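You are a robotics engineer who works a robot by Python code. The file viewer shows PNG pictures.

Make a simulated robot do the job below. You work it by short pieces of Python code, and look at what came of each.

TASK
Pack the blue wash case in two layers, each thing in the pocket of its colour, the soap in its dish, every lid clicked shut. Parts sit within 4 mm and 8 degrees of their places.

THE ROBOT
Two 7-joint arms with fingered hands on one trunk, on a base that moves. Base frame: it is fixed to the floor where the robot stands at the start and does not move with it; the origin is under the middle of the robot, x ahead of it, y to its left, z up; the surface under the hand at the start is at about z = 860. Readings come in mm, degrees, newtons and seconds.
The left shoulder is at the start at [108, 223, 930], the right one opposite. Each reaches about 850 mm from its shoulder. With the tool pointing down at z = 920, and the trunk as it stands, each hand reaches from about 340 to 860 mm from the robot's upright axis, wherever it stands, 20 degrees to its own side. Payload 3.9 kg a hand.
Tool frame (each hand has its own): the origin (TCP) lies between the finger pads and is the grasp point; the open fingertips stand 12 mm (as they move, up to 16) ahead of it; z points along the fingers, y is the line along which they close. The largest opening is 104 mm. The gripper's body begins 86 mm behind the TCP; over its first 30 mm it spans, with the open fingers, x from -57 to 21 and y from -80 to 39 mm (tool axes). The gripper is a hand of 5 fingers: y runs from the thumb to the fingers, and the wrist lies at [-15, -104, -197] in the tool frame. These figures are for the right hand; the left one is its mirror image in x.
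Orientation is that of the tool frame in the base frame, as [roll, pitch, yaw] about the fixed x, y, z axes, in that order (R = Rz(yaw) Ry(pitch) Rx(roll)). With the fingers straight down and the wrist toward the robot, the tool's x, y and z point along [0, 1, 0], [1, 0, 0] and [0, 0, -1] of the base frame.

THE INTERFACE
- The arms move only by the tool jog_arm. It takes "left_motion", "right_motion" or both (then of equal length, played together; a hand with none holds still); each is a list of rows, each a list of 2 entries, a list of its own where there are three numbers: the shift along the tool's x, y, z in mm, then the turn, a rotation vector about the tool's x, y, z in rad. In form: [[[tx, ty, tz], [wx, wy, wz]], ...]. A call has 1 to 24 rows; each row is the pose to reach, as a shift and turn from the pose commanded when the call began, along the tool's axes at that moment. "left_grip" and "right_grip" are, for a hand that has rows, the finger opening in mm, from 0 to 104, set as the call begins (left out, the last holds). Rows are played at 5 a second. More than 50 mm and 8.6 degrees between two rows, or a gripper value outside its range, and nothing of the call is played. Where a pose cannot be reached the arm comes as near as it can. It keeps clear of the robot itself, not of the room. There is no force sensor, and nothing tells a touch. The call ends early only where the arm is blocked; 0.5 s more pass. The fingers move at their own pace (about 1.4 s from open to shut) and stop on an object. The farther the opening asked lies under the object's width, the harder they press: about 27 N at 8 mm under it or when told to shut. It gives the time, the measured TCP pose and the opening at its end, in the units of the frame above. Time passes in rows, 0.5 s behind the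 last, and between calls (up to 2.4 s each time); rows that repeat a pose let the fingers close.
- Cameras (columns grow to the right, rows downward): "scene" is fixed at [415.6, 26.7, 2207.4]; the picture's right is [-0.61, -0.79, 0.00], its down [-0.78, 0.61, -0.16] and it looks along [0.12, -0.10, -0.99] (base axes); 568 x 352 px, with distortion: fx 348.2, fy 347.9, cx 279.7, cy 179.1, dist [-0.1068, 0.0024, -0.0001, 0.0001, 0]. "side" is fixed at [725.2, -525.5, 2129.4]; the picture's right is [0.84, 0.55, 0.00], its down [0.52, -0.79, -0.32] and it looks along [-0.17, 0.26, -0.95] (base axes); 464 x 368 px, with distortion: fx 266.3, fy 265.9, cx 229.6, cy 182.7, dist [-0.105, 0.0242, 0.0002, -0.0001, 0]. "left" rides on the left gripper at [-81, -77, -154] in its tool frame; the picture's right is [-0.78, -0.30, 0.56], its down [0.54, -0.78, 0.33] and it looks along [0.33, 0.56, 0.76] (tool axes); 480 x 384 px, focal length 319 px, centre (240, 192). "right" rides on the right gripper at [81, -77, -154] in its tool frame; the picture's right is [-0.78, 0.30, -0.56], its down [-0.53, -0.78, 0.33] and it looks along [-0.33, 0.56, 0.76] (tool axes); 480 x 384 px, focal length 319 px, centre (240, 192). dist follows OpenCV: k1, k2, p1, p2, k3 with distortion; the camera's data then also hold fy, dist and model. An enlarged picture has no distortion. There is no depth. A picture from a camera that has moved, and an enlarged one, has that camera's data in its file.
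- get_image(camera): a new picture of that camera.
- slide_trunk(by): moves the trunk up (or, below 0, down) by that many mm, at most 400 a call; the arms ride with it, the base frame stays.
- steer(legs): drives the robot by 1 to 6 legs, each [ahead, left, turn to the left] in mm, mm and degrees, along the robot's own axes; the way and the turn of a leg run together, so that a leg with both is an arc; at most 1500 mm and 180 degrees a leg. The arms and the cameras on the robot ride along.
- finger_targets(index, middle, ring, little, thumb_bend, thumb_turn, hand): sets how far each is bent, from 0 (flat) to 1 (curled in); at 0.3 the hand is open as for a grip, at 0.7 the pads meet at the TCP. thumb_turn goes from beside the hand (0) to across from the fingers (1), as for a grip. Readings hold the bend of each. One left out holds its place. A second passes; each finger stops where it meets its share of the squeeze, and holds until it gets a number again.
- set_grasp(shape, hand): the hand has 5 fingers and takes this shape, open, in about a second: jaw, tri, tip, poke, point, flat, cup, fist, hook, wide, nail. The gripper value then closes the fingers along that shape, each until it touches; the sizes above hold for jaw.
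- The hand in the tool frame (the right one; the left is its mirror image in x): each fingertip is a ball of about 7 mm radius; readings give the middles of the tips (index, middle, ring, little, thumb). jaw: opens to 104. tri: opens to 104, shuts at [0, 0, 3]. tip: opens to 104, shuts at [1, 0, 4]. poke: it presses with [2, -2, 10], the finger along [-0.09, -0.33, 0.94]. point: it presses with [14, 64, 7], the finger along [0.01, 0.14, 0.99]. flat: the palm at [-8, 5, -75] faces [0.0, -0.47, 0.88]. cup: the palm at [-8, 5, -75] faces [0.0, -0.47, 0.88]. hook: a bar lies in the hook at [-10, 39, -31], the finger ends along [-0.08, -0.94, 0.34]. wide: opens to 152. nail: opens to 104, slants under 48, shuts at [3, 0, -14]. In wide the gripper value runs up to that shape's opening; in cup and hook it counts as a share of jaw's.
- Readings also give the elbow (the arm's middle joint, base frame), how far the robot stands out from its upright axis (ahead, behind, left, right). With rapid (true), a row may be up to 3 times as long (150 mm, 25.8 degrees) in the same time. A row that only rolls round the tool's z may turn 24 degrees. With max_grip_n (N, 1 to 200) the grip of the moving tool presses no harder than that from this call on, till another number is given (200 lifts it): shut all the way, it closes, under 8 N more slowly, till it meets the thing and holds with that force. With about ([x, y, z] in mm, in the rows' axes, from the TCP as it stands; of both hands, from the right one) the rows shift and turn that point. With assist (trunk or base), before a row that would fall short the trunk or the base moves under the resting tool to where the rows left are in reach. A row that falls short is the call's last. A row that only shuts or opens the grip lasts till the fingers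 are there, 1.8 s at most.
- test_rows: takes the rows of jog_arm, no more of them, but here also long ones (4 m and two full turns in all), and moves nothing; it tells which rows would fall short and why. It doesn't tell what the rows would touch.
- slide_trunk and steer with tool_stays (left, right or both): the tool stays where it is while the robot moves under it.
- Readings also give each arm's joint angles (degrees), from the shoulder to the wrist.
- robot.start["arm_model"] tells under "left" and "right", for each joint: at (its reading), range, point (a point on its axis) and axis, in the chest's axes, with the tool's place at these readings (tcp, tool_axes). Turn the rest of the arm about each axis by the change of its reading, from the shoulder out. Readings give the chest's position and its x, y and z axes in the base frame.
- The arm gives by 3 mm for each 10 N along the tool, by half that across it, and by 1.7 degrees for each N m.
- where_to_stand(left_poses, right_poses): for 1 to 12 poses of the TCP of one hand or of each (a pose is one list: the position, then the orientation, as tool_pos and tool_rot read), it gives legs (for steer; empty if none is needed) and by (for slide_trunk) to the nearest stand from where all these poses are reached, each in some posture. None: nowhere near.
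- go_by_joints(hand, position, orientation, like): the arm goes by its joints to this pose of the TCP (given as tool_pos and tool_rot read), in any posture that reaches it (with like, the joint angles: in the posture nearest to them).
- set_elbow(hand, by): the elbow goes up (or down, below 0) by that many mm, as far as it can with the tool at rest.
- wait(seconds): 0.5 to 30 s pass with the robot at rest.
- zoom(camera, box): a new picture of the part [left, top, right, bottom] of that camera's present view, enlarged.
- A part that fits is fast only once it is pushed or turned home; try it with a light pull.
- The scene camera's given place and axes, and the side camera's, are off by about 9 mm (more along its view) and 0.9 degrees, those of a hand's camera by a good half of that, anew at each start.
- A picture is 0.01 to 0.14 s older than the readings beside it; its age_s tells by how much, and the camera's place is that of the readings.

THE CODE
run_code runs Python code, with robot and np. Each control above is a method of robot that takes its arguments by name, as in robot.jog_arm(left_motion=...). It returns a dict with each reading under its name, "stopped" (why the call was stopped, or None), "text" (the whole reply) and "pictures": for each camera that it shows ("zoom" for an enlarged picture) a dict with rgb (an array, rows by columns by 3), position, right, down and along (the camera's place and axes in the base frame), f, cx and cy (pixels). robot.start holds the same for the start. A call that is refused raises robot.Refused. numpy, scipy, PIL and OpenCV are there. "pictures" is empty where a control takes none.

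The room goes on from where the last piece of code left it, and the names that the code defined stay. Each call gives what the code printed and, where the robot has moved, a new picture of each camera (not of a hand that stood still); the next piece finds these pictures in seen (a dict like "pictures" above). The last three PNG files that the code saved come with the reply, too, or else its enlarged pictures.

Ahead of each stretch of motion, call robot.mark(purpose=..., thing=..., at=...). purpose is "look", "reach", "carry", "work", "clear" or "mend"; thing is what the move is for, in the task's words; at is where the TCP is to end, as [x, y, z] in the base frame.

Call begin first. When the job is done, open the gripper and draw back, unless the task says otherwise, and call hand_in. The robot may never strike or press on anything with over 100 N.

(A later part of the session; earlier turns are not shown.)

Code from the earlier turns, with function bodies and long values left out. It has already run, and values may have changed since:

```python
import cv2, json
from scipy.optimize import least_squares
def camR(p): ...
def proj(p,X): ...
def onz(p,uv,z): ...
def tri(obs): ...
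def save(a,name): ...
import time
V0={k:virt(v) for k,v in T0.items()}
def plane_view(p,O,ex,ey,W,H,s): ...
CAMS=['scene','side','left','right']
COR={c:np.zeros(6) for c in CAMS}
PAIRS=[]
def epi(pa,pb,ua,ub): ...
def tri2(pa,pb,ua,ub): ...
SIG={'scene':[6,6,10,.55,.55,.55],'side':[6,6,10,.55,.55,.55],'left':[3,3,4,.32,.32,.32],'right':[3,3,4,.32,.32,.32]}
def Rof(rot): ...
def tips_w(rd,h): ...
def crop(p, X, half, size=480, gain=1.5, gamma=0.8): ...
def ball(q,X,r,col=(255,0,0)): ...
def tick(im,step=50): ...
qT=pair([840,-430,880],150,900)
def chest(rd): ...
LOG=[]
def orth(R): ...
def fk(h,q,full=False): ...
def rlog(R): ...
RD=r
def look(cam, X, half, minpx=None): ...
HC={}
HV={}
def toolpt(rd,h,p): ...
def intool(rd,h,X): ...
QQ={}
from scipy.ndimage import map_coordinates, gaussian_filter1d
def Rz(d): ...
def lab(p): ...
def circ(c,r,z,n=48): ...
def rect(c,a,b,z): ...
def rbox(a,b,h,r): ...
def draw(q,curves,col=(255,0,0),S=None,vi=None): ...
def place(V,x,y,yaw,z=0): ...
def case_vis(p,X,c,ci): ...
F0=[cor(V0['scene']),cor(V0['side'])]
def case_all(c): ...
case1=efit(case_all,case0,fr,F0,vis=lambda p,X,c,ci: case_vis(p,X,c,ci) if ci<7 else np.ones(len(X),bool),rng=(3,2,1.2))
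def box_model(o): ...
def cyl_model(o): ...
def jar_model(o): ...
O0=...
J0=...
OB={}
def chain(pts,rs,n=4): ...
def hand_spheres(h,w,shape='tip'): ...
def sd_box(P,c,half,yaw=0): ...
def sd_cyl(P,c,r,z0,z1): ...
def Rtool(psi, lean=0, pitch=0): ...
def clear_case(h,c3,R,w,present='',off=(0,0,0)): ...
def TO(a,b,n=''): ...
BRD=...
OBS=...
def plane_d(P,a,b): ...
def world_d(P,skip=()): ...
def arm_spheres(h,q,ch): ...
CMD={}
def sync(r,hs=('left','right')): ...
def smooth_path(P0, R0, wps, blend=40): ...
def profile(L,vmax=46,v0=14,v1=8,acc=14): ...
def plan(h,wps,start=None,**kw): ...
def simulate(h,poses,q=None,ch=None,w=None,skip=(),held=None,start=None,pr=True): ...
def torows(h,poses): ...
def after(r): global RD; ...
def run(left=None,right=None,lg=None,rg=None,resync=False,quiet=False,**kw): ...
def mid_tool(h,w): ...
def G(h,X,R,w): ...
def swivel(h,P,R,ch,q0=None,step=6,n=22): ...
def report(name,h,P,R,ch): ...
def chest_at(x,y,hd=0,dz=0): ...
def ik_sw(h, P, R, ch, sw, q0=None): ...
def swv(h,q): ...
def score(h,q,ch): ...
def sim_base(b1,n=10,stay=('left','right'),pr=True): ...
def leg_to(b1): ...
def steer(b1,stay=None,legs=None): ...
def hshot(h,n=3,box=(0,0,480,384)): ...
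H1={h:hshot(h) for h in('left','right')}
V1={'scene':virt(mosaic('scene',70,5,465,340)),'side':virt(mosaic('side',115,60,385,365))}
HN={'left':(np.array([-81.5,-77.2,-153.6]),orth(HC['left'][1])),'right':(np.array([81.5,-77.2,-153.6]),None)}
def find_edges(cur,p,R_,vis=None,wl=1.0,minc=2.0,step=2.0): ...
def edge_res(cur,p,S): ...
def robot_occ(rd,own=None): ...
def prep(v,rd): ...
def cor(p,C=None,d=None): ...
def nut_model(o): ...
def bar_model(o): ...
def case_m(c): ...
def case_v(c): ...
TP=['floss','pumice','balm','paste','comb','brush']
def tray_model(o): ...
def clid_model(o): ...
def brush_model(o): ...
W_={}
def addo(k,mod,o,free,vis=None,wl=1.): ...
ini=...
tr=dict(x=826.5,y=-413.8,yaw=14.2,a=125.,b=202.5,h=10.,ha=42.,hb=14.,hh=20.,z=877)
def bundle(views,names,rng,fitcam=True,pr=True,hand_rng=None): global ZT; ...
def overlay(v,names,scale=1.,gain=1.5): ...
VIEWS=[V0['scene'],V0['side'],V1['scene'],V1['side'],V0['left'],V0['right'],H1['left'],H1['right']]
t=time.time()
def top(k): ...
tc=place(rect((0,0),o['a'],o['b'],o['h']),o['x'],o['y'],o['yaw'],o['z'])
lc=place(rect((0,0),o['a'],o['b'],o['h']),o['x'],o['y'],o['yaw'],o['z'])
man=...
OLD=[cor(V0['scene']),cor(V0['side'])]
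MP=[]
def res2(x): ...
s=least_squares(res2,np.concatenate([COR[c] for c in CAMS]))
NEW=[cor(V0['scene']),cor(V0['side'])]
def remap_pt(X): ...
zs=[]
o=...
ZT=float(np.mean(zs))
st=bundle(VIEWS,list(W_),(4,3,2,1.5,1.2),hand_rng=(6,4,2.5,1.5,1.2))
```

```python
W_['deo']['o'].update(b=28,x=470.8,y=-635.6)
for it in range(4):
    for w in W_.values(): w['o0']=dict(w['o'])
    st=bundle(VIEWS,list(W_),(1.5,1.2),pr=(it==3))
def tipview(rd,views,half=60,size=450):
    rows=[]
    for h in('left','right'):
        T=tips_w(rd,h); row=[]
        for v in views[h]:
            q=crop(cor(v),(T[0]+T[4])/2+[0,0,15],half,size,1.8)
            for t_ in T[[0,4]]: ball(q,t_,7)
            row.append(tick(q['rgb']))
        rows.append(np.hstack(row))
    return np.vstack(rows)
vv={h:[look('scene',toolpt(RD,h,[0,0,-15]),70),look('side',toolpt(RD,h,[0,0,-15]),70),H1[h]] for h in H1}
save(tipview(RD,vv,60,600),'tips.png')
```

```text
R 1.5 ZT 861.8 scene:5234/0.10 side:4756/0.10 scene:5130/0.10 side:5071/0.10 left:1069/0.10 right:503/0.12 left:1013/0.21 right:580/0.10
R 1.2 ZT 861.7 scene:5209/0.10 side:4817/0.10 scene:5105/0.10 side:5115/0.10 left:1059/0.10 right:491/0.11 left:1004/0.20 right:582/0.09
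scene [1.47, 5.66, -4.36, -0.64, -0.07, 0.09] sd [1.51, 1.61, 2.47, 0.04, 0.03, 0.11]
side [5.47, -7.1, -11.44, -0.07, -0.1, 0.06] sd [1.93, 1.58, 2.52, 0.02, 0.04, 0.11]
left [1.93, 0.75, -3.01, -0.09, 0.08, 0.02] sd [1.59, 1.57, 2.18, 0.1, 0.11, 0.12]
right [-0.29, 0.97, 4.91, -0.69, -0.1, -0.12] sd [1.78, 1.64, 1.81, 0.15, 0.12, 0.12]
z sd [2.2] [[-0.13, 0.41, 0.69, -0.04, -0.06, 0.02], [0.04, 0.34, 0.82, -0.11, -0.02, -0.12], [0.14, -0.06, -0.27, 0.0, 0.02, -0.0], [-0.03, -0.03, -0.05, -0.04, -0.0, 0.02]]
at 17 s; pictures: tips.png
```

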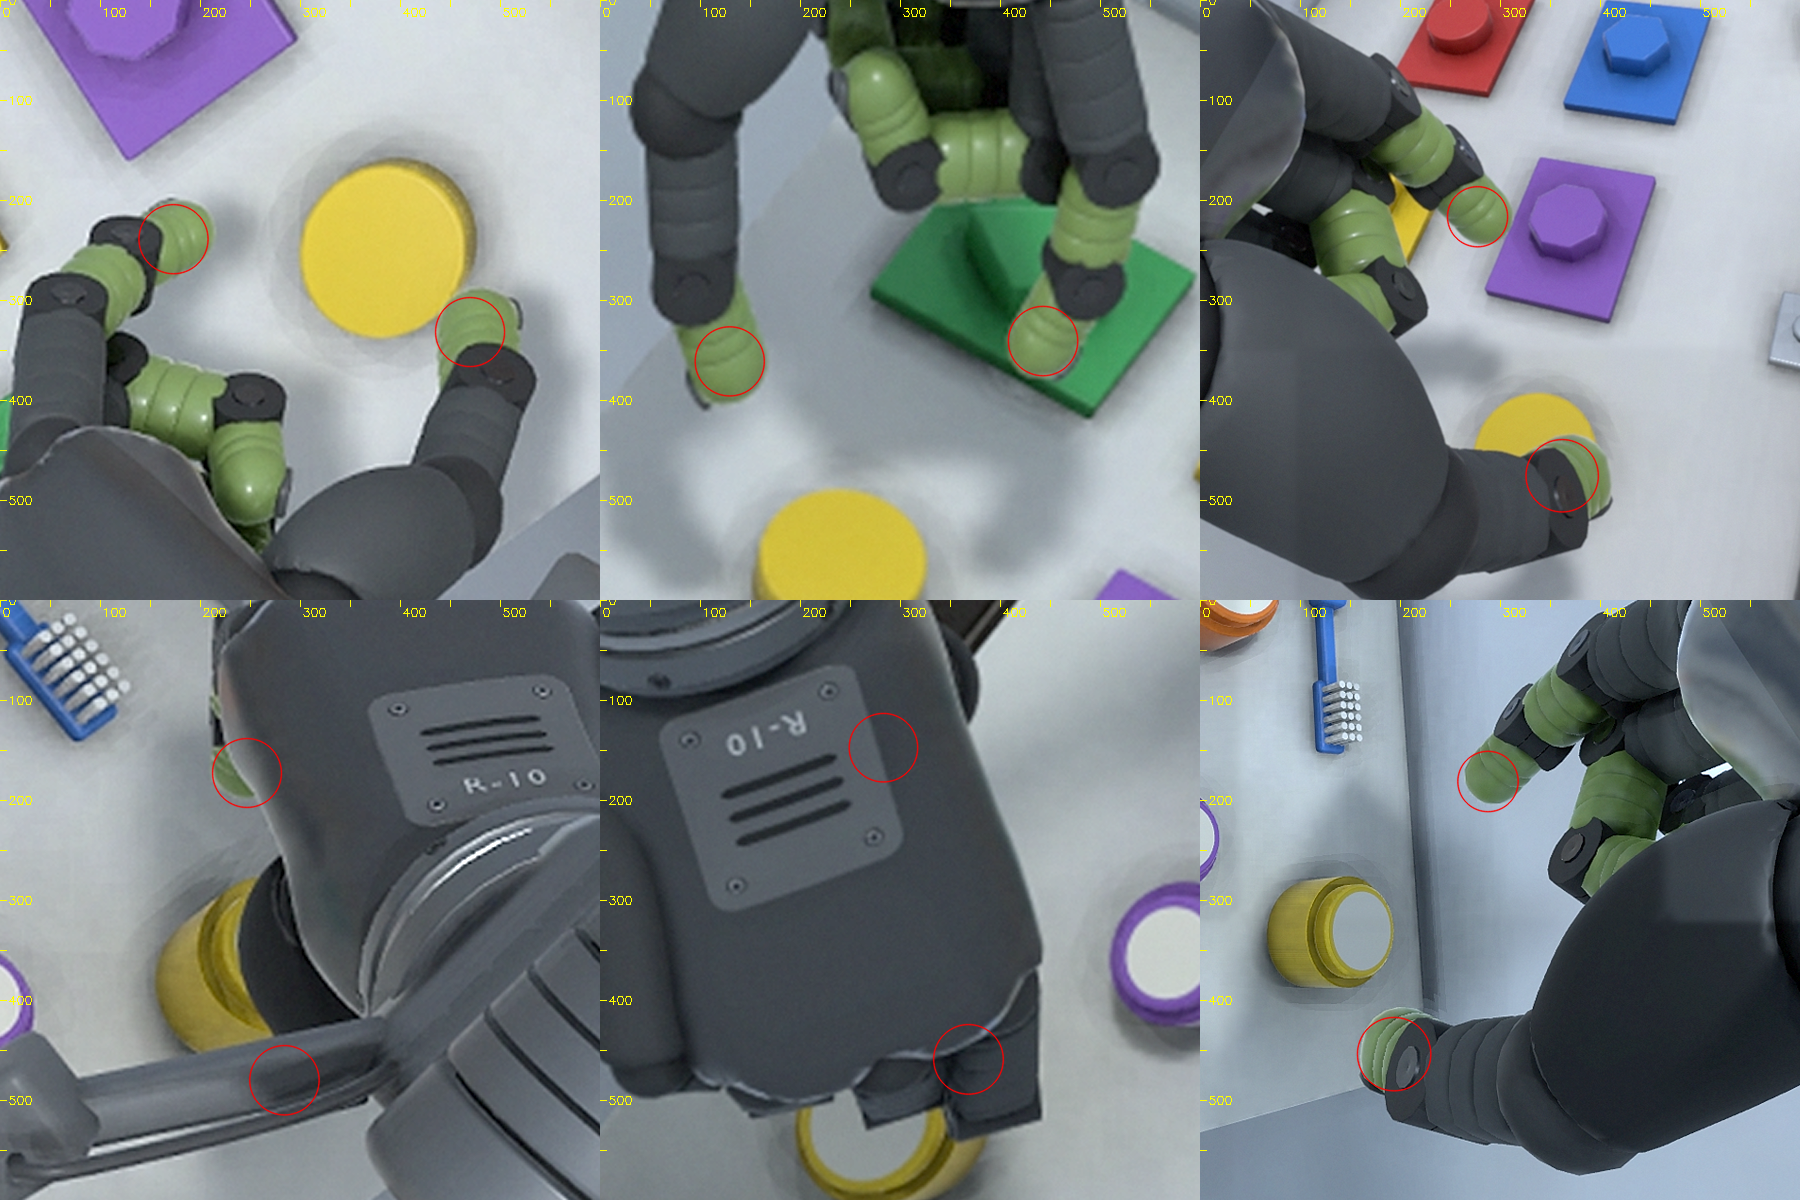

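```python
T=tips_w(RD,'left'); qq=[crop(cor(v),(T[0]+T[4])/2+[0,0,15],60,600,1.8) for v in vv['left']]
for nm,a,b,c in [('idx PIP',(66,294),(522,174),(200,88)),('idx DIP',(120,233),(487,286),(262,152)),('idx tip',(180,232),(441,346),(279,213)),('th IP',(497,372),(92,285),(362,497)),('th tip',(478,326),(127,367),(374,473)),('th MCP',(455,505),(88,108),None),('mid DIP',(251,400),(307,178),(205,290))]:
    X,e=tri([(q,u) for q,u in zip(qq,(a,b,c)) if u is not None]); print(nm,intool(RD,'left',X),np.round(e,1))
print(RD['left_fingertips'])
for q in qq[:2]: print('view dir in tool',((T[0]-q['position'])/np.linalg.norm(T[0]-q['position']))@Rof(RD['left_tool_rot'])*10)
# profile views of the finger plane (tool x = 0)
ims=[]
for v in vv['left'][:2]:
    v2=look(v['cam'],toolpt(RD,'left',[0,0,-45]),90)
    Rt=Rof(RD['left_tool_rot']); im,_=plane_view(cor(v2),toolpt(RD,'left',[-2,-70,-110]),Rt[:,1],Rt[:,2],840,780,6.)
    im=np.clip(255*(im/255*1.9)**.75,0,255).astype(np.uint8).copy()
    for y_ in range(-70,71,10): cv2.line(im,((y_+70)*6,0),((y_+70)*6,780),(255,255,0) if y_==0 else (150,150,90),1); cv2.putText(im,str(y_),((y_+70)*6+2,12),0,.4,(255,0,0),1)
    for z_ in range(-110,21,10): cv2.line(im,(0,(z_+110)*6),(840,(z_+110)*6),(255,255,0) if z_==0 else (150,150,90),1); cv2.putText(im,str(z_),(2,(z_+110)*6-2),0,.4,(255,0,0),1)
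    ims.append(im)
save(np.hstack(ims),'prof.png')
```

```text
idx PIP [-12.2  41.8 -34.8] [0.2 0.7 0.8]
idx DIP [ -8.9  38.2 -10.7] [1.  0.7 0.5]
idx tip [-1.1 30.8  4. ] [0.6 0.3 0.9]
th IP [-10.3 -41.1 -19.1] [0.2 0.4 0.2]
th tip [ -2.6 -32.4   2.2] [0.5 0.3 0.3]
th MCP [ -7.1 -43.3 -53.7] [1. 1.]
mid DIP [  1.3   2.1 -31.8] [0.6 0.3 0.6]
[[0.4, 31.3, 4.0], [9.5, -3.8, -46.3], [25.3, -7.1, -54.8], [37.1, -7.9, -61.9], [0.1, -31.4, 2.6]]
view dir in tool [6.3 1.4 7.6]
view dir in tool [8.8 1.5 4.4]
at 17 s; pictures: prof.png
```

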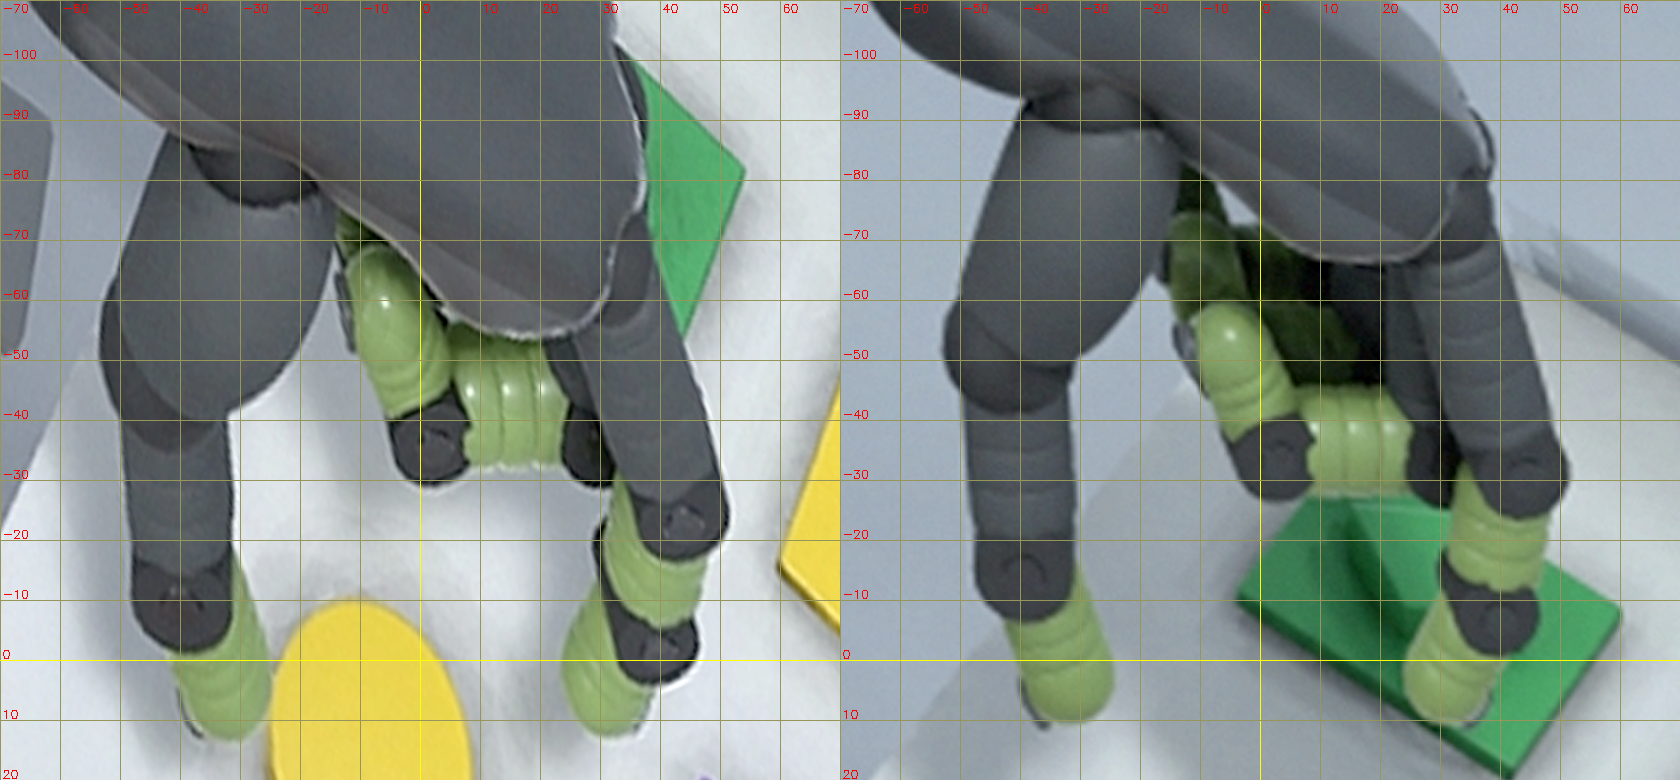

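```python
def repose(q,v):
    c=cor(v); q=dict(q); q.update({k:c[k] for k in('position','right','down','along')}); return q
for nm,g,a,b in [('idx PIP','index',(404,455),(420,247)),('idx DIP','index',(425,563),(497,293)),('mid DIP','index',(178,260),(437,588)),('thumb IP','thumb',(301,494),(538,397)),('thumb MCP','thumb',(405,390),(350,330))]:
    X,e=tri([(repose(QQ[g,'side'],V0['side']),a),(repose(QQ[g,'left'],V0['left']),b)]); print(nm,intool(LOG[2],'left',X),np.round(e,1))
for it in range(3):
    for w in W_.values(): w['o0']=dict(w['o'])
    st=bundle(VIEWS,list(W_),(1.2,),pr=(it==2))
for k,w in W_.items():
    if k[0] not in 'n' and k[:2] not in('tR','tB','tY','tP','tG','tO','bl'): print(k,{f:round(float(w['o'][f]),1) for f in w['free']},np.median(abs(np.concatenate(st[k]))).round(2))
```

```text
idx PIP [-13.1  45.1 -35.8] [0.1 0.1]
idx DIP [ -9.4  52.9 -11.6] [0.1 0.1]
mid DIP [  1.7   2.3 -30.3] [0. 0.]
thumb IP [-10.5 -54.8 -18.5] [0.3 0.3]
thumb MCP [ -6.7 -44.5 -48.3] [1.7 1.7]
R 1.2 ZT 861.2 scene:5216/0.10 side:4828/0.10 scene:5110/0.10 side:5122/0.10 left:1060/0.10 right:485/0.10 left:979/0.20 right:578/0.10
scene [1.11, 5.52, -5.1, -0.64, -0.07, 0.08] sd [1.51, 1.61, 2.47, 0.04, 0.03, 0.11]
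side [5.88, -6.77, -12.3, -0.07, -0.1, 0.06] sd [1.93, 1.58, 2.52, 0.02, 0.04, 0.11]
left [1.6, 0.61, -2.51, -0.1, 0.07, 0.02] sd [1.59, 1.57, 2.18, 0.1, 0.11, 0.12]
right [-0.27, 0.77, 5.36, -0.68, -0.1, -0.12] sd [1.78, 1.64, 1.81, 0.15, 0.12, 0.12]
z sd [2.2] [[-0.07, 0.45, 0.58, -0.03, -0.05, 0.01], [0.05, 0.32, 0.58, -0.11, -0.02, -0.13], [0.11, -0.08, -0.22, -0.0, 0.02, -0.0], [-0.03, -0.04, 0.02, -0.04, -0.01, 0.02]]
dish {'x': 766.7, 'y': 272.4, 'yaw': 63.4, 'a': 80.4, 'b': 51.8, 'h': 24.1} 0.31
dishlid {'x': 726.9, 'y': 403.8, 'yaw': 56.5, 'a': 81.8, 'b': 53.5, 'h': 11.2} 0.2
soap {'x': 735.5, 'y': 555.3, 'yaw': -15.0, 'a': 68.3, 'b': 40.8, 'h': 19.6} 0.29
deo {'x': 475.8, 'y': -642.7, 'yaw': -16.2, 'a': 77.0, 'b': 27.6, 'h': 21.1} 0.2
paste {'x': 785.7, 'y': 154.5, 'yaw': 60.8, 'a': 79.7, 'b': 23.6, 'h': 18.1} 0.1
floss {'x': 773.9, 'y': 36.6, 'yaw': -13.2, 'a': 35.3, 'b': 35.4, 'h': 14.0} 0.1
pumice {'x': 777.7, 'y': -105.6, 'yaw': 103.5, 'a': 55.3, 'b': 31.8, 'h': 16.9} 0.2
balm {'x': 911.4, 'y': 174.8, 'yaw': 79.3, 'a': 57.2, 'b': 15.3, 'h': 15.1} 0.1
comb {'x': 623.4, 'y': 373.7, 'yaw': 104.0, 'a': 79.7, 'b': 27.5, 'h': 8.6} 0.1
ylid {'x': 435.1, 'y': 465.3, 'd': 35.9, 'h': 9.4} 0.1
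olid {'x': 638.7, 'y': 209.4, 'd': 41.5, 'h': 9.0} 0.1
ulid {'x': 897.9, 'y': 288.7, 'd': 29.6, 'h': 9.9} 0.1
plid {'x': 403.8, 'y': -191.6, 'd': 47.6, 'h': 10.2} 0.1
ojar {'x': 493.0, 'y': -731.5, 'd': 41.7, 'hb': 23.2, 'h': 28.2, 'dn': 31.4, 'dw': 31.3} 0.1
ujar {'x': 409.7, 'y': -707.8, 'd': 29.8, 'hb': 23.1, 'h': 28.1, 'dn': 22.1, 'dw': 19.2} 0.1
yjar {'x': 376.8, 'y': -770.2, 'd': 35.8, 'hb': 23.3, 'h': 28.1, 'dn': 28.1, 'dw': 25.0} 0.1
pjar {'x': 458.1, 'y': 31.7, 'd': 48.1, 'hb': 22.2, 'h': 27.2, 'dn': 39.7, 'dw': 37.1} 0.1
case {'x': 881.1, 'y': 459.3, 'yaw': -3.4, 'hi': 14.6, 'hr': 79.2, 'A': 131.5, 'BL': 201.5, 'AO': 141.6, 'BO': 221.8, 'ga': 27.7, 'gb': 56.9, 'gw': 57.0, 'gl': 87.7, 'ka': -36.2, 'kb': 55.6, 'kw': 32.9, 'kl': 80.9, 'pa': 30.7, 'pb': -27.4, 'pd': 51.1, 'ua': -34.2, 'ub': -18.4, 'ud': 33.0, 'oa': -31.1, 'ob': -69.3, 'od': 44.9, 'ya': 33.8, 'yb': -78.3, 'yd': 39.3} 0.1
tray {'x': 836.6, 'y': -427.4, 'yaw': 14.2, 'a': 127.8, 'b': 205.9, 'h': 9.8, 'ha': 38.4, 'hb': 15.9, 'hh': 13.0, 'flossa': 36.7, 'flossb': -72.4, 'flossw': 39.2, 'flossl': 39.2, 'pumicea': 37.8, 'pumiceb': -6.3, 'pumicew': 35.0, 'pumicel': 59.2, 'balma': 38.0, 'balmb': 65.7, 'balmw': 18.5, 'balml': 63.3, 'pastea': -8.2, 'pasteb': 57.9, 'pastew': 27.0, 'pastel': 82.9, 'comba': -8.2, 'combb': -54.3, 'combw': 31.1, 'combl': 83.3, 'brusha': -45.1, 'brushb': 1.7, 'brushw': 15.6, 'brushl': 163.1} 0.1
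clid {'x': 682.3, 'y': -663.6, 'yaw': -2.5, 'a': 222.1, 'b': 142.3, 'h': 10.4, 'ha': 59.5, 'hb': 15.6, 'hh': 19.5} 0.1
brush {'x': 547.5, 'y': -789.4, 'yaw': -2.2, 'a': 103.9, 'b': 12.1, 'h': 10.4} 0.1
at 17 s; pictures: none, as the robot has not moved
```

```python
import inspect
def rawuv(q,v,uv): return np.array([(uv[0]-q['cx'])/q['f']*v['f']+v['cx'],(uv[1]-q['cy'])/q['f']*v['f']+v['cy']])
PTS=[]  # (view, X, uv, sigma, tool-fixed)
TL=tips_w(RD,'left'); TR=tips_w(RD,'right')
for i,uvs in ((0,((180,232),(441,346),(279,213))),(4,((478,326),(127,367),(374,473)))):
    for q,v,uv in zip(qq,vv['left'],uvs): PTS.append((v,TL[i],rawuv(q,v,uv),1.0 if i==0 else 1.5))
q=crop(cor(H1['right']),(TR[0]+TR[4])/2+[0,0,15],60,600)
# the right-hand crop was made with the earlier correction: rebuild the sighting from the raw mosaic
im=H1['right']['rgb'].astype(float); 
def tipfit(v,X,r=6.8):
    p=cor(v,d=np.zeros(6)); uv=proj(p,X)[0]; k=p['f']/((X-p['position'])@p['along']); return uv,k
print(tipfit(H1['right'],TR[0]),tipfit(H1['left'],TL[0]),PTS[2][2])
ims=[]
for h,T_ in(('left',TL),('right',TR)):
    for i in(0,4):
        q=crop(cor(H1[h],d=np.zeros(6)),T_[i],16,400,1.8); ball(q,T_[i],7); QQ[h,i]=q; ims.append(tick(q['rgb']))
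save(np.hstack(ims),'tips.png')
```

```text
(array([735.8, 597.1]), np.float64(4.589861588598261)) (array([654.9, 607.1]), np.float64(4.417946712566104)) [654.5 603.4]
at 17 s; pictures: tips.png
```

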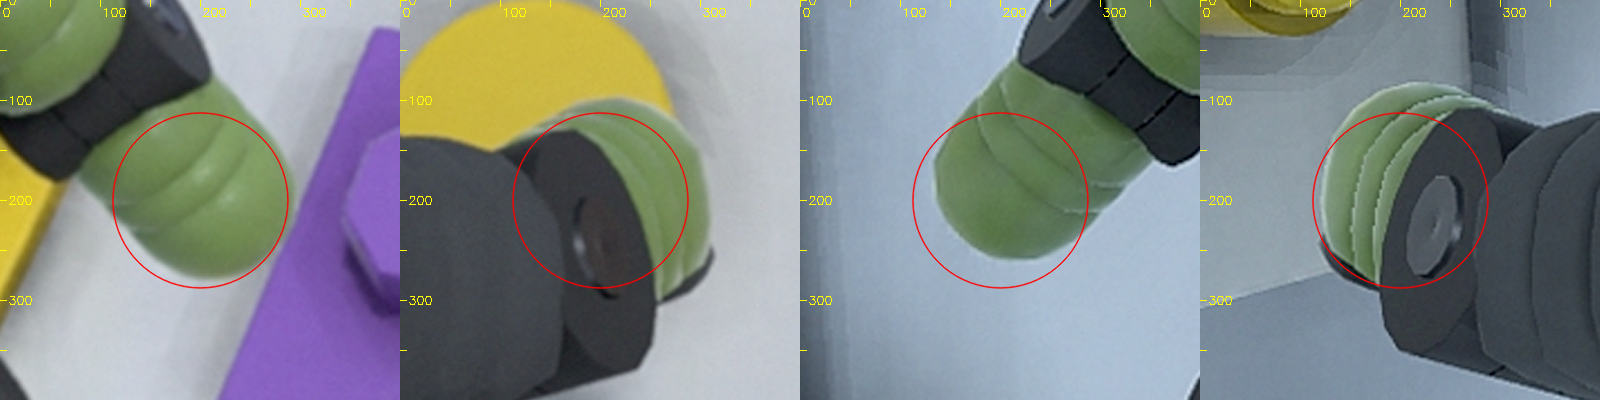

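```python
PTS=[p for p in PTS if p[0]['cam'] in('scene','side')]
for (h,i),uv in {('left',0):(212,195),('left',4):(214,194),('right',0):(215,179),('right',4):(216,180)}.items():
    PTS.append((H1[h],(TL if h=='left' else TR)[i],rawuv(QQ[h,i],H1[h],uv),0.6))
def bundle(views,names,rng,fitcam=True,pr=True,hand_rng=None,dsig=6):
    global ZT
    for it,R_ in enumerate(rng):
        blocks=[]; RR_=lambda v: R_ if v['cam'] not in HN or hand_rng is None else hand_rng[it]
        for k in names:
            w=W_[k]; w['o']['z']=ZT+w.get('dz',0); cur=w['mod'](w['o'])
            for vi,v in enumerate(views):
                if k in v.get('gone',()): continue
                S=find_edges(cur,cor(v),RR_(v),w['vis'](w['o']) if w['vis'] else None,w['wl'])
                if S and sum(len(s_[1]) for s_ in S)>10: blocks.append((k,vi,S))
        idx={}; n=0
        for c in CAMS: idx['cam',c]=np.arange(n,n+6); n+=6
        for vi,v in enumerate(views):
            if v['cam'] in HN: idx['view',vi]=np.arange(n,n+6); n+=6
        idx['z']=np.array([n]); n+=1
        for k in names: idx['o',k]=np.arange(n,n+len(W_[k]['free'])); n+=len(W_[k]['free'])
        for gn in range(3):
            Hs=np.zeros((n,n)); g=np.zeros(n); stats={}; cache={}
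            for k in names:
                w=W_[k]; w['o']['z']=ZT+w.get('dz',0); cache[k]=[w['mod'](w['o'])]+[w['mod']({**w['o'],f:w['o'][f]+.002}) for f in ['z']+w['free']]
            cams={vi:[cor(v)]+[cor(v,d=v['d']+np.eye(6)[j]*.002) for j in range(6)] for vi,v in enumerate(views)}
            for k,vi,S in blocks:
                v=views[vi]; r0=edge_res(cache[k][0],cams[vi][0],S)
                Jc=np.stack([(edge_res(cache[k][0],p,S)-r0)/.002 for p in cams[vi][1:]],1); Jo=np.stack([(edge_res(c_,cams[vi][0],S)-r0)/.002 for c_ in cache[k][1:]],1)
                I=np.r_[idx['cam',v['cam']],idx['z'],idx['o',k]]; J=np.c_[Jc,Jo]
                if v['cam'] in HN: I=np.r_[I,idx['view',vi]]; J=np.c_[J,Jc]
                sc=max(.25,RR_(v)/4); wt=1/(1+(r0/sc)**2)
                Hs[np.ix_(I,I)]+=J.T@(J*wt[:,None]); g[I]+=J.T@(wt*r0); stats.setdefault(vi,[]).append(r0); stats.setdefault(k,[]).append(r0)
            pres=[]
            for v,X,uv,sg in PTS:
                f=lambda d: (lambda p:(proj(p,X)[0]-uv)*((X-p['position'])@p['along'])/p['f']/sg)(cor(v,d=d))
                r0=f(np.zeros(6)); J=np.stack([(f(np.eye(6)[j]*.002)-r0)/.002 for j in range(6)],1); I=idx['cam',v['cam']]; Hs[np.ix_(I,I)]+=J.T@J; g[I]+=J.T@r0; pres.append(r0*sg)
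            def pri(I,val,sig): Hs[I,I]+=1/np.array(sig,float)**2; g[I]+=val/np.array(sig,float)**2
            for c in CAMS: pri(idx['cam',c],COR[c] if fitcam else 0,SIG[c] if fitcam else [1e-4]*6)
            for vi,v in enumerate(views):
                if v['cam'] in HN: pri(idx['view',vi],v['d'],np.array([.7,.7,.7,.1,.1,.1])*(1.5 if v['rd'] is robot.start else 1))
            pri(idx['z'],np.array([ZT-860]) if fitcam else 0,[4 if fitcam else 1e-4])
            for k in names: pri(idx['o',k],0,[20 if f in('x','y','yaw') else dsig for f in W_[k]['free']])
            dx=-np.linalg.solve(Hs,g)
            for c in CAMS: COR[c]=COR[c]+dx[idx['cam',c]]
            for vi,v in enumerate(views):
                if v['cam'] in HN: v['d']=v['d']+dx[idx['view',vi]]
            ZT+=float(dx[idx['z']][0])
            for k in names:
                for f,d in zip(W_[k]['free'],dx[idx['o',k]]): W_[k]['o'][f]=float(W_[k]['o'][f]+d)
                W_[k]['o']['z']=ZT+W_[k].get('dz',0)
        if pr: print('R',R_,'ZT %.1f'%ZT,' '.join('%s:%d/%.2f'%(views[vi]['cam'],len(np.concatenate(stats[vi])),np.median(abs(np.concatenate(stats[vi])))) for vi in range(len(views)) if vi in stats))
    sd=np.sqrt(np.diag(np.linalg.inv(Hs)))
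    if pr and fitcam:
        for c in CAMS: print(c,np.round(COR[c],2).tolist(),'sd',np.round(sd[idx['cam',c]],2).tolist())
        print('z sd',sd[idx['z']],[np.round(v['d'],1).tolist() for v in views if v['cam'] in HN]); print('tips',np.round(pres,1).tolist())
    return stats
W_['case']['o'].update(gb=55.5,gl=85); W_['tray']['o'].update(ha=42,hb=14,hh=20)
st=bundle(VIEWS,list(W_),(1.5,1.2,1.2))
def po(*ks):
    for k in ks: print(k,{f:round(float(W_[k]['o'][f]),1) for f in W_[k]['free']})
po('ylid','yjar','case','tray','dish','dishlid','soap')
# remap obstacles
OLD=F0; NEW=[cor(V0['scene']),cor(V0['side'])]
for k,(c,hf,yw) in list(OBS.items()):
    X=remap_pt([c[0],c[1],878])[0]; OBS[k]=([X[0],X[1],ZT+(c[2]-878)*1.02],[a*1.025 for a in hf],yw)
BRD=[remap_pt(b)[0] for b in BRD]
bx=BRD[1]-BRD[0];bw=np.linalg.norm(bx);bx/=bw; by=BRD[3]-BRD[0];by-=bx*(by@bx);bh=np.linalg.norm(by);by/=bh; BR=np.array([bx,by,np.cross(bx,by)]);BC=np.mean(BRD,0)
TC=[remap_pt([*p_,877])[0][:2] for p_ in[(975,602),(378,622),(326,-803),(923,-825)]]; print(np.round(TC),np.round(BRD))
STR=remap_pt([625,-252,878])[0]
def world_d(P,skip=()):
    D={'wallL':plane_d(P,TC[0],TC[1]),'wallR':np.where(P[:,0]>-200,plane_d(P,TC[2],TC[3]),999),'wallB':plane_d(P,TC[3],TC[0])}
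    f=-plane_d(P,TC[1],TC[2]); z=P[:,2]-ZT; D['table']=np.where(f>0,np.hypot(f,np.maximum(z,0)),z)
    Q=abs((P-BC)@BR.T)-[bw/2+2,bh/2+2,4]; D['board']=np.linalg.norm(np.maximum(Q,0),axis=1)+np.minimum(Q.max(1),0)
    D['struts']=sd_box(P,[STR[0],STR[1],ZT+70],[45,150,70],8.8)
    for k,(c,hf,yw) in OBS.items(): D[k]=sd_box(P,c,hf,yw)
    for k in skip: D.pop(k,None)
    return D
```

```text
R 1.5 ZT 860.7 scene:5239/0.10 side:4727/0.10 scene:5134/0.10 side:5035/0.10 left:1053/0.11 right:499/0.12 left:1009/0.21 right:582/0.09
R 1.2 ZT 860.7 scene:5212/0.10 side:4805/0.10 scene:5107/0.10 side:5106/0.10 left:1061/0.10 right:504/0.11 left:989/0.19 right:580/0.09
R 1.2 ZT 860.6 scene:5210/0.10 side:4818/0.10 scene:5105/0.10 side:5115/0.10 left:1059/0.10 right:508/0.10 left:972/0.20 right:579/0.10
scene [0.73, 6.67, -5.51, -0.65, -0.06, 0.13] sd [0.7, 1.01, 1.14, 0.04, 0.02, 0.05]
side [5.06, -7.78, -12.06, -0.07, -0.08, 0.1] sd [0.96, 0.92, 1.32, 0.02, 0.03, 0.05]
left [0.59, 1.25, -2.12, -0.08, 0.07, 0.06] sd [0.46, 0.51, 0.95, 0.09, 0.09, 0.09]
right [-1.47, 1.94, 4.83, -0.76, -0.08, -0.12] sd [0.53, 0.55, 1.0, 0.11, 0.11, 0.09]
z sd [1.1] [[0.3, 0.9, 0.3, -0.0, -0.0, 0.0], [-0.1, -0.3, 0.4, -0.0, -0.0, -0.1], [-0.1, -0.2, -0.2, 0.0, 0.0, -0.0], [0.2, -0.1, 0.0, -0.0, 0.0, 0.0]]
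tips [[-0.2, 0.1], [-0.3, -0.3], [-0.5, -0.2], [-0.1, -0.4], [0.0, -0.2], [-0.0, 0.0], [-0.1, 0.2], [-0.1, 0.0]]
ylid {'x': 434.6, 'y': 466.6, 'd': 35.9, 'h': 9.5}
yjar {'x': 375.3, 'y': -769.5, 'd': 35.8, 'hb': 23.3, 'h': 28.1, 'dn': 28.1, 'dw': 25.0}
case {'x': 880.8, 'y': 460.3, 'yaw': -3.4, 'hi': 14.6, 'hr': 79.4, 'A': 131.7, 'BL': 201.7, 'AO': 141.7, 'BO': 221.9, 'ga': 27.7, 'gb': 55.6, 'gw': 57.0, 'gl': 85.0, 'ka': -36.2, 'kb': 55.7, 'kw': 32.9, 'kl': 81.0, 'pa': 30.8, 'pb': -27.4, 'pd': 51.1, 'ua': -34.2, 'ub': -18.3, 'ud': 33.0, 'oa': -31.1, 'ob': -69.3, 'od': 44.9, 'ya': 33.8, 'yb': -78.3, 'yd': 39.3}
tray {'x': 835.6, 'y': -426.8, 'yaw': 14.2, 'a': 127.9, 'b': 206.0, 'h': 9.7, 'ha': 40.8, 'hb': 15.8, 'hh': 13.2, 'flossa': 36.7, 'flossb': -72.5, 'flossw': 39.2, 'flossl': 39.3, 'pumicea': 37.8, 'pumiceb': -6.3, 'pumicew': 35.1, 'pumicel': 59.2, 'balma': 38.1, 'balmb': 65.7, 'balmw': 18.5, 'balml': 63.3, 'pastea': -8.2, 'pasteb': 57.9, 'pastew': 27.0, 'pastel': 83.0, 'comba': -8.2, 'combb': -54.4, 'combw': 31.1, 'combl': 83.3, 'brusha': -45.1, 'brushb': 1.7, 'brushw': 15.6, 'brushl': 163.1}
dish {'x': 766.2, 'y': 273.4, 'yaw': 63.3, 'a': 80.4, 'b': 51.7, 'h': 24.2}
dishlid {'x': 726.5, 'y': 405.0, 'yaw': 56.4, 'a': 81.8, 'b': 53.5, 'h': 11.2}
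soap {'x': 735.2, 'y': 556.5, 'yaw': -15.0, 'a': 68.3, 'b': 40.8, 'h': 19.7}
[[ 989.  619.]
 [ 375.  641.]
 [ 319. -825.]
 [ 933. -849.]] [[ 613.  -47. 1124.]
 [ 677. -461. 1125.]
 [ 528. -484.  867.]
 [ 465.  -71.  866.]]
at 17 s; pictures: none, as the robot has not moved
```

```python
def hand_spheres(h,w,shape='tip'):
    t=w/2+7.5; I=lambda *v: np.array([np.interp(t,[7,25,31.3,58.4],[a[k] for a in v]) for k in range(3)])
    S=chain([[0,t,3.9],I([1,17,-9],[1,33.3,-10.3],[1,38.3,-11],[1,53,-12.5]),I([3,26.5,-31.5],[3,39.5,-33.8],[3,41.8,-35],[4,45,-36]),[9,26,-73]],[7,8,8.8,11.5])
    S+=chain([[0,-t,2.7],I([1,-19,-17],[1,-35.5,-18],[1,-41,-19],[1,-54.8,-19]),I([2,-30,-48],[2,-41,-51.5],[2,-43,-52],[2,-44.5,-50]),I([3,-26,-70],[3,-30,-72],[3,-31,-72],[3,-32,-72]),[3,-27,-92]],[7.3,8.8,10.5,16.5,15])
    S+=chain([[-9.5,-4,-47],[-9.5,2,-32],[-9.5,29,-32],[-9,26,-74]],[7,8.3,8.8,11],3)
    S+=chain([[-25.3,-7,-55],[-26,0,-40],[-27,25,-37],[-28,24,-77]],[7,8.3,8.8,11],3)
    S+=chain([[-37,-8,-62],[-40,-2,-48],[-45,19,-48],[-47,18,-82]],[7,8.3,8.8,11],3)
    for x in(5,-18,-40): S+=chain([[x,20,-84],[x*.8-3,-15,-108],[x*.5-7,-45,-125]],[18,19,24],3)
    S+=chain([[-15,-55,-132],[-15,-80,-165],[-15,-104,-197]],[36,42,58],2)
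    S+=chain([[20,-80,-160],[84,-80,-160]],[12,12],3)+[np.array([88,-85,-165,26])]
    S=np.array(S,float)
    if h=='left': S[:,0]*=-1
    return S
CK=dict(W_['case']['o']); JD={'y':36.,'o':42.,'u':30.,'p':48.}
def case_sd(P,present=''):
    c=CK; A2=c['A']/2;B2=106;L2=c['BL']/2; D=[]
    for s_ in(1,-1):
        D+= [sd_box(P,[s_*(A2+2.5),0,40],[2.5,111,40]),sd_box(P,[0,s_*(B2+2.5),40],[70.8,2.5,40]),sd_box(P,[0,s_*(L2+3),20],[A2,3,20])]
    D.append(sd_box(P,[0,0,7.5],[A2,B2,7.5])); D.append(P[...,2])
    for k in present:
        if k in JD: D.append(sd_cyl(P,np.array([c[k+'a'],c[k+'b']]),JD[k]/2,0,38.5))
        if k=='g': D.append(sd_box(P,[c['ga'],c['gb'],19],[26.5,40.5,19]))
        if k=='k': D.append(sd_box(P,[c['ka'],c['kb'],13],[14.5,38.5,13.5]))
    return np.min(D,0)
for k,pres in (('y',''),('o','y'),('p','yo'),('u','yop')):
    for h in('left',):
        print(k,h)
        for l in range(-40,51,10):
            b=sorted([(round(float(clear_case(h,[CK[k+'a'],CK[k+'b'],38],Rtool(psi,l,0),JD[k]+1.5,pres)),1),psi) for psi in range(-100,101,3)])[::-1]
            b2=[x for x in b if abs(x[1]-b[0][1])>30][0]
            print('  lean',l,b[0],b2)
```

```text
y left
  lean -40 (-8.8, -61) (-9.1, 83)
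  lean -30 (-9.0, 86) (-9.3, -43)
  lean -20 (-9.0, 83) (-9.1, -67)
  lean -10 (-8.2, -28) (-9.2, 86)
  lean 0 (-8.9, 41) (-9.3, 89)
  lean 10 (-4.6, 41) (-9.3, 95)
  lean 20 (-1.8, 41) (-9.2, 98)
  lean 30 (-0.6, 35) (-8.9, 98)
  lean 40 (0.5, 35) (-9.0, 98)
  lean 50 (-2.5, 26) (-9.0, -40)
o left
  lean -40 (-9.2, 59) (-9.3, -100)
  lean -30 (-8.8, -100) (-9.4, 17)
  lean -20 (-6.8, 23) (-9.6, -25)
  lean -10 (-4.0, 35) (-9.1, -46)
  lean 0 (-3.2, 44) (-4.3, -46)
  lean 10 (0.5, -46) (-6.7, 47)
  lean 20 (2.5, -46) (-9.2, 59)
  lean 30 (4.1, -43) (-8.0, -76)
  lean 40 (4.5, -40) (-9.8, 98)
  lean 50 (4.4, -37) (-10.2, 68)
p left
  lean -40 (4.2, -43) (-4.2, -100)
  lean -30 (4.7, -46) (-4.1, -100)
  lean -20 (2.9, -52) (-3.4, 77)
  lean -10 (0.1, 68) (-1.9, -64)
  lean 0 (3.6, 62) (-4.0, -100)
  lean 10 (5.8, 56) (-6.1, -100)
  lean 20 (7.0, 56) (-6.2, 89)
  lean 30 (8.4, 53) (-5.7, 86)
  lean 40 (5.8, 47) (-7.4, 80)
  lean 50 (-3.5, 26) (-10.0, -61)
u left
  lean -40 (5.8, 41) (-1.2, 98)
  lean -30 (6.4, 44) (-1.0, 98)
  lean -20 (6.6, 50) (-0.9, 98)
  lean -10 (6.2, 53) (-0.4, -100)
  lean 0 (2.0, -61) (0.8, 56)
  lean 10 (4.5, -55) (-0.8, -100)
  lean 20 (6.0, -52) (-1.1, -100)
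  lean 30 (7.3, -49) (-1.4, -100)
  lean 40 (5.5, -43) (-4.6, -100)
  lean 50 (-2.3, -43) (-9.9, 86)
at 17 s; pictures: none, as the robot has not moved
```

```python
def clear2(h,k,psi,l,pit,dl,z,w,pres='',sh=(0,0),detail=False):
    R=Rtool(psi,l,pit); S=hand_spheres(h,w); mid=(S[0,:3]+S[13,:3])/2
    P=np.array([CK[k+'a']+sh[0],CK[k+'b']+sh[1],z])+Rz(psi)@[0,dl,0]+(S[:,:3]-mid)@R.T
    d=np.min([case_sd(P+[0,0,dz],pres)-S[:,3] for dz in(0,6,12,25)],0)
    if detail: print(np.round(d[:30],1),d[30:].min().round(1))
    return d.min()
for l in (30,35,40):
    for dl in (0,2,3.5):
        for z in (37,41):
            b=max((round(float(clear2('left','y',psi,l,p_,dl,z,37)),1),psi,p_) for psi in range(20,56,2) for p_ in(-4,-2,0,2,4))
            b0=max((round(float(clear2('left','y',psi,l,0,dl,z,37)),1),psi) for psi in range(20,56,1))
            print(l,dl,z,b,b0)
clear2('left','y',37,35,0,2,39,37,detail=True)
```

```text
30 0 37 (0.2, 36, -2) (-0.1, 36)
30 0 41 (0.2, 36, -2) (0.0, 37)
30 2 37 (1.7, 36, -4) (1.4, 37)
30 2 41 (1.8, 36, -4) (1.6, 37)
30 3.5 37 (2.8, 36, -4) (2.5, 37)
30 3.5 41 (2.8, 36, -4) (2.5, 37)
35 0 37 (0.4, 34, -4) (0.3, 36)
35 0 41 (0.4, 36, 0) (0.4, 36)
35 2 37 (1.9, 36, -2) (1.7, 36)
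35 2 41 (1.9, 36, -2) (1.7, 36)
35 3.5 37 (3.1, 36, -4) (2.7, 37)
35 3.5 41 (3.1, 36, -4) (2.8, 37)
40 0 37 (0.9, 34, -4) (0.7, 35)
40 0 41 (0.9, 34, -4) (0.7, 35)
40 2 37 (2.1, 34, -4) (1.9, 36)
40 2 41 (2.1, 34, -4) (2.0, 36)
40 3.5 37 (3.1, 36, 0) (3.1, 36)
40 3.5 41 (3.2, 36, 0) (3.2, 36)
[ 5.2  4.5  3.7  3.   2.2  2.6  3.1  3.5  4.   8.7 15.  23.2 32.   1.5  2.5  5.   7.5  7.8 10.3 12.8 15.3 18.2 21.5 25.  28.7 32.6 37.3 40.9 42.7 44.8] 18.1
at 17 s; pictures: none, as the robot has not moved
```

```python
def true_tool(v):
    h=v['cam']; p=cor(v,C={h:np.zeros(6)}); Rt=camR(p).T@HN[h][1]; return p['position']-Rt@HN[h][0],Rt
BIAS={h:(np.zeros(3),np.eye(3)) for h in HN}
def setbias(v):
    h=v['cam']; P,R=true_tool(v); CMD[h]=(P,R)   # the commanded pose is re-labelled with the measured one (free air only)
for h in H1: print(h,true_tool(H1[h])[0]-CMD[h][0],np.degrees(rlog(true_tool(H1[h])[1]@CMD[h][1].T))); setbias(H1[h])
def xy(k): return np.array([W_[k]['o']['x'],W_[k]['o']['y']])
RL=Rtool(35,30,-1.2); PL=G('left',np.r_[xy('ylid'),ZT+7.5]+Rz(35)@[0,3,0],RL,36)
RR=Rtool(-35,15,-1.2); PR=G('right',np.r_[xy('yjar'),ZT+15],RR,36)
pL=plan('left',[(PL+[0,0,25],RL),(PL,RL)],v1=6); pR=plan('right',[(PR+[0,0,45],RR),(PR,RR)],v1=6,blend=25)
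sL=simulate('left',pL); sR=simulate('right',pR)
robot.mark(purpose='reach',thing='yellow lid and yellow jar',at=PL.tolist())
r=run(left=pL,right=pR)
def quick(h,half=45,size=600,p_=(0,0,0)):
    v=look(h,toolpt(RD,h,p_),half); return prep(v,RD)
vq={h:quick(h,50) for h in HN}
save(np.hstack([overlay(vq['left'],['ylid'],1.5),overlay(vq['right'],['yjar'],1.5)]),'h.png')
```

```text
left [ 0.6 -0.   1.1] [ 0.1 -0.  -0.1]
right [ 0.1 -0.6  1.4] [ 0.2 -0.   0. ]
left rows 5 ikerr 0.1 jm 16 q [  92.  111. -131.   99.   60.   -4.   66.] elb [  45.  481. 1224.] | hand-table 0@4, hand-tileG 7@4, hand-tilesR 16@4, hand-mould 55@3, hand-pin4 63@0
right rows 6 ikerr 0.2 jm 24 q [  91.   81. -123.   81. -133.   36. -125.] elb [  58. -611. 1230.] | hand-table 8@5, hand-wallR 14@3, arm-wallR 92@5, hand-teal1 124@5, hand-tileO 134@5
t 18.2 left [432.5, 471.2, 873.9] err [0.7 0.8 2.9] [ 0.  -0.1  0. ] w 48.0 q [  91.  110. -131.   99.   59.   -4.   67.] elb [  48.  480. 1227.] chest z 1240.6
t 18.2 right [374.2, -770.4, 878.3] err [-1.5 -1.7 -0.5] [-0.1  0.2 -0.1] w 49.0 q [  89.   81. -121.   81. -133.   37. -125.] elb [  58. -611. 1229.] chest z 1240.6
at 18 s; pictures: scene, right, left, side, h.png
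```

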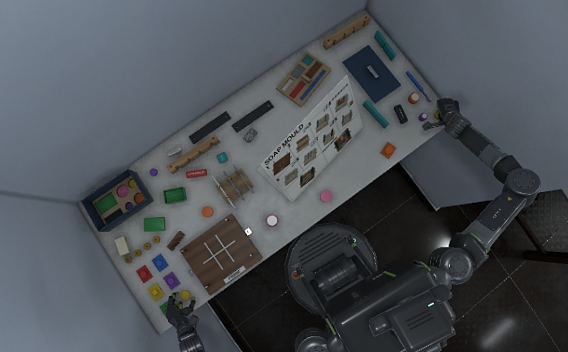

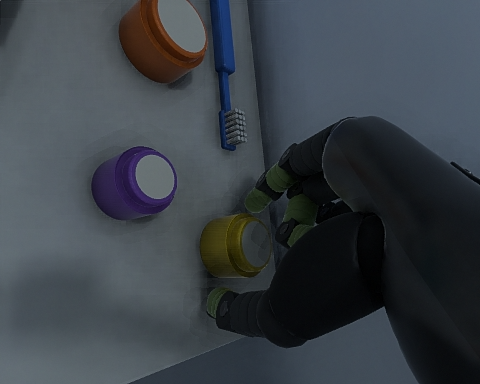

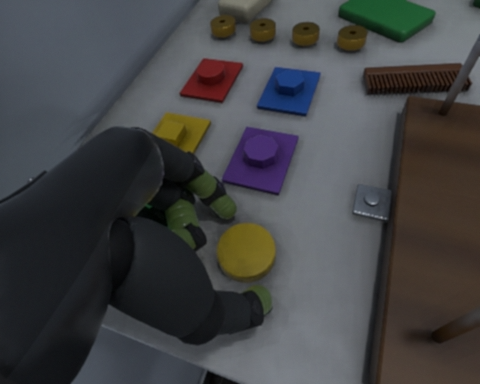

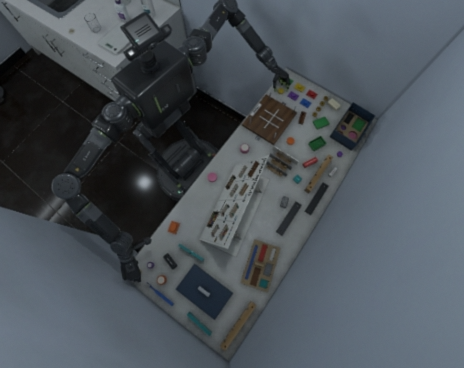

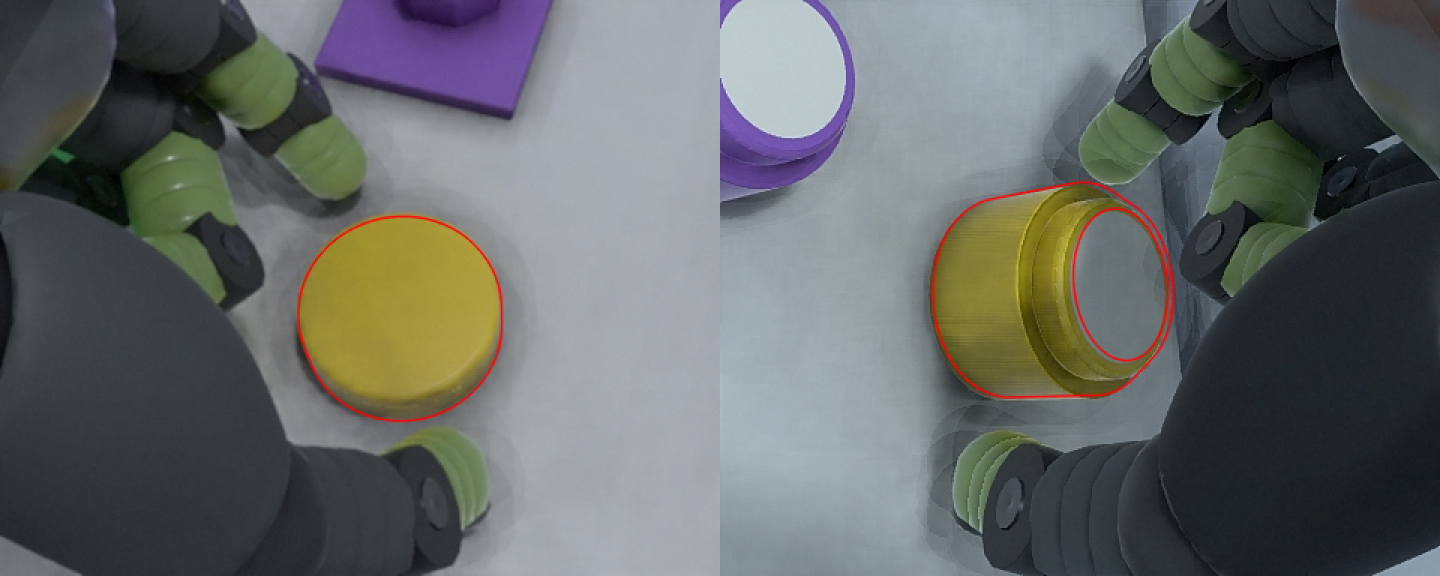

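```python
STATIC=[k for k in W_ if k[0] in 'n' or k[:2] in('tR','tB','tY','tP','tG','tO','bl')]
def localize(v,names,rng=(3,1.5,1.2),pr=True):
    for R_ in rng:
        B=[]
        for k in names:
            w=W_[k]; cur=w['mod'](w['o']); S=find_edges(cur,cor(v),R_,w['vis'](w['o']) if w['vis'] else None,w['wl'])
            if S and sum(len(s_[1]) for s_ in S)>8: B.append((k,cur,S))
        f=lambda d:np.concatenate([edge_res(cur,cor(v,d=d),S) for _,cur,S in B]+[d/np.array([1,1,1,.12,.12,.12])*.5])
        s=least_squares(f,v['d'],loss='cauchy',f_scale=max(.25,R_/4)); v['d']=s.x
    P,R=true_tool(v); h=v['cam']
    if pr: print(h,'loc',[k for k,_,_ in B],'n',len(s.fun),'med %.2f'%np.median(abs(s.fun)),'true',P.round(1),'-cmd',(P-CMD[h][0]).round(1),np.degrees(rlog(R@CMD[h][1].T)).round(1),'-read',(P-v['rd'][h+'_tool_pos']).round(1))
    return P,R
H2={h:prep(hshot(h,2),RD) for h in HN}
ALL=list(W_)
for h in H2:
    P,R=localize(H2[h],ALL); print('tips',P+np.array(RD[h+'_fingertips'])[[0,4]]@R.T)
print(xy('ylid'),xy('yjar'))
ims=[]
for c in('scene','side'):
    q=crop(cor(look(c,TL[0]*0+[*xy('ylid'),868],50)),[*xy('ylid'),872],45,600,1.8); P,R=true_tool(H2['left'])
    for t_ in P+np.array(RD['left_fingertips'])[[0,4]]@R.T: ball(q,t_,7)
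    ims.append(draw(q,cyl_model(W_['ylid']['o']),(0,0,255)))
save(np.hstack(ims),'h.png')
```

```text
left loc ['dishlid', 'soap', 'comb', 'ylid', 'nut0', 'nut1', 'nut2', 'nut3', 'tR', 'tB', 'tY', 'tP'] n 737 med 0.19 true [432.4 470.7 873.1] -cmd [0.6 0.3 2.1] [0.  0.1 0.1] -read [-0.1 -0.5 -0.8]
tips [[459.  487.4 870.1]
 [407.6 450.8 870.7]]
right loc ['ojar', 'ujar', 'yjar', 'brush'] n 329 med 0.09 true [ 375.3 -769.7  878.7] -cmd [-0.4 -1.  -0.1] [-0.1  0.1 -0.1] -read [1.1 0.7 0.4]
tips [[ 400.6 -788.8  875.8]
 [ 347.7 -751.2  874.8]]
[434.6 466.6] [ 375.3 -769.5]
at 18 s; pictures: h.png
```

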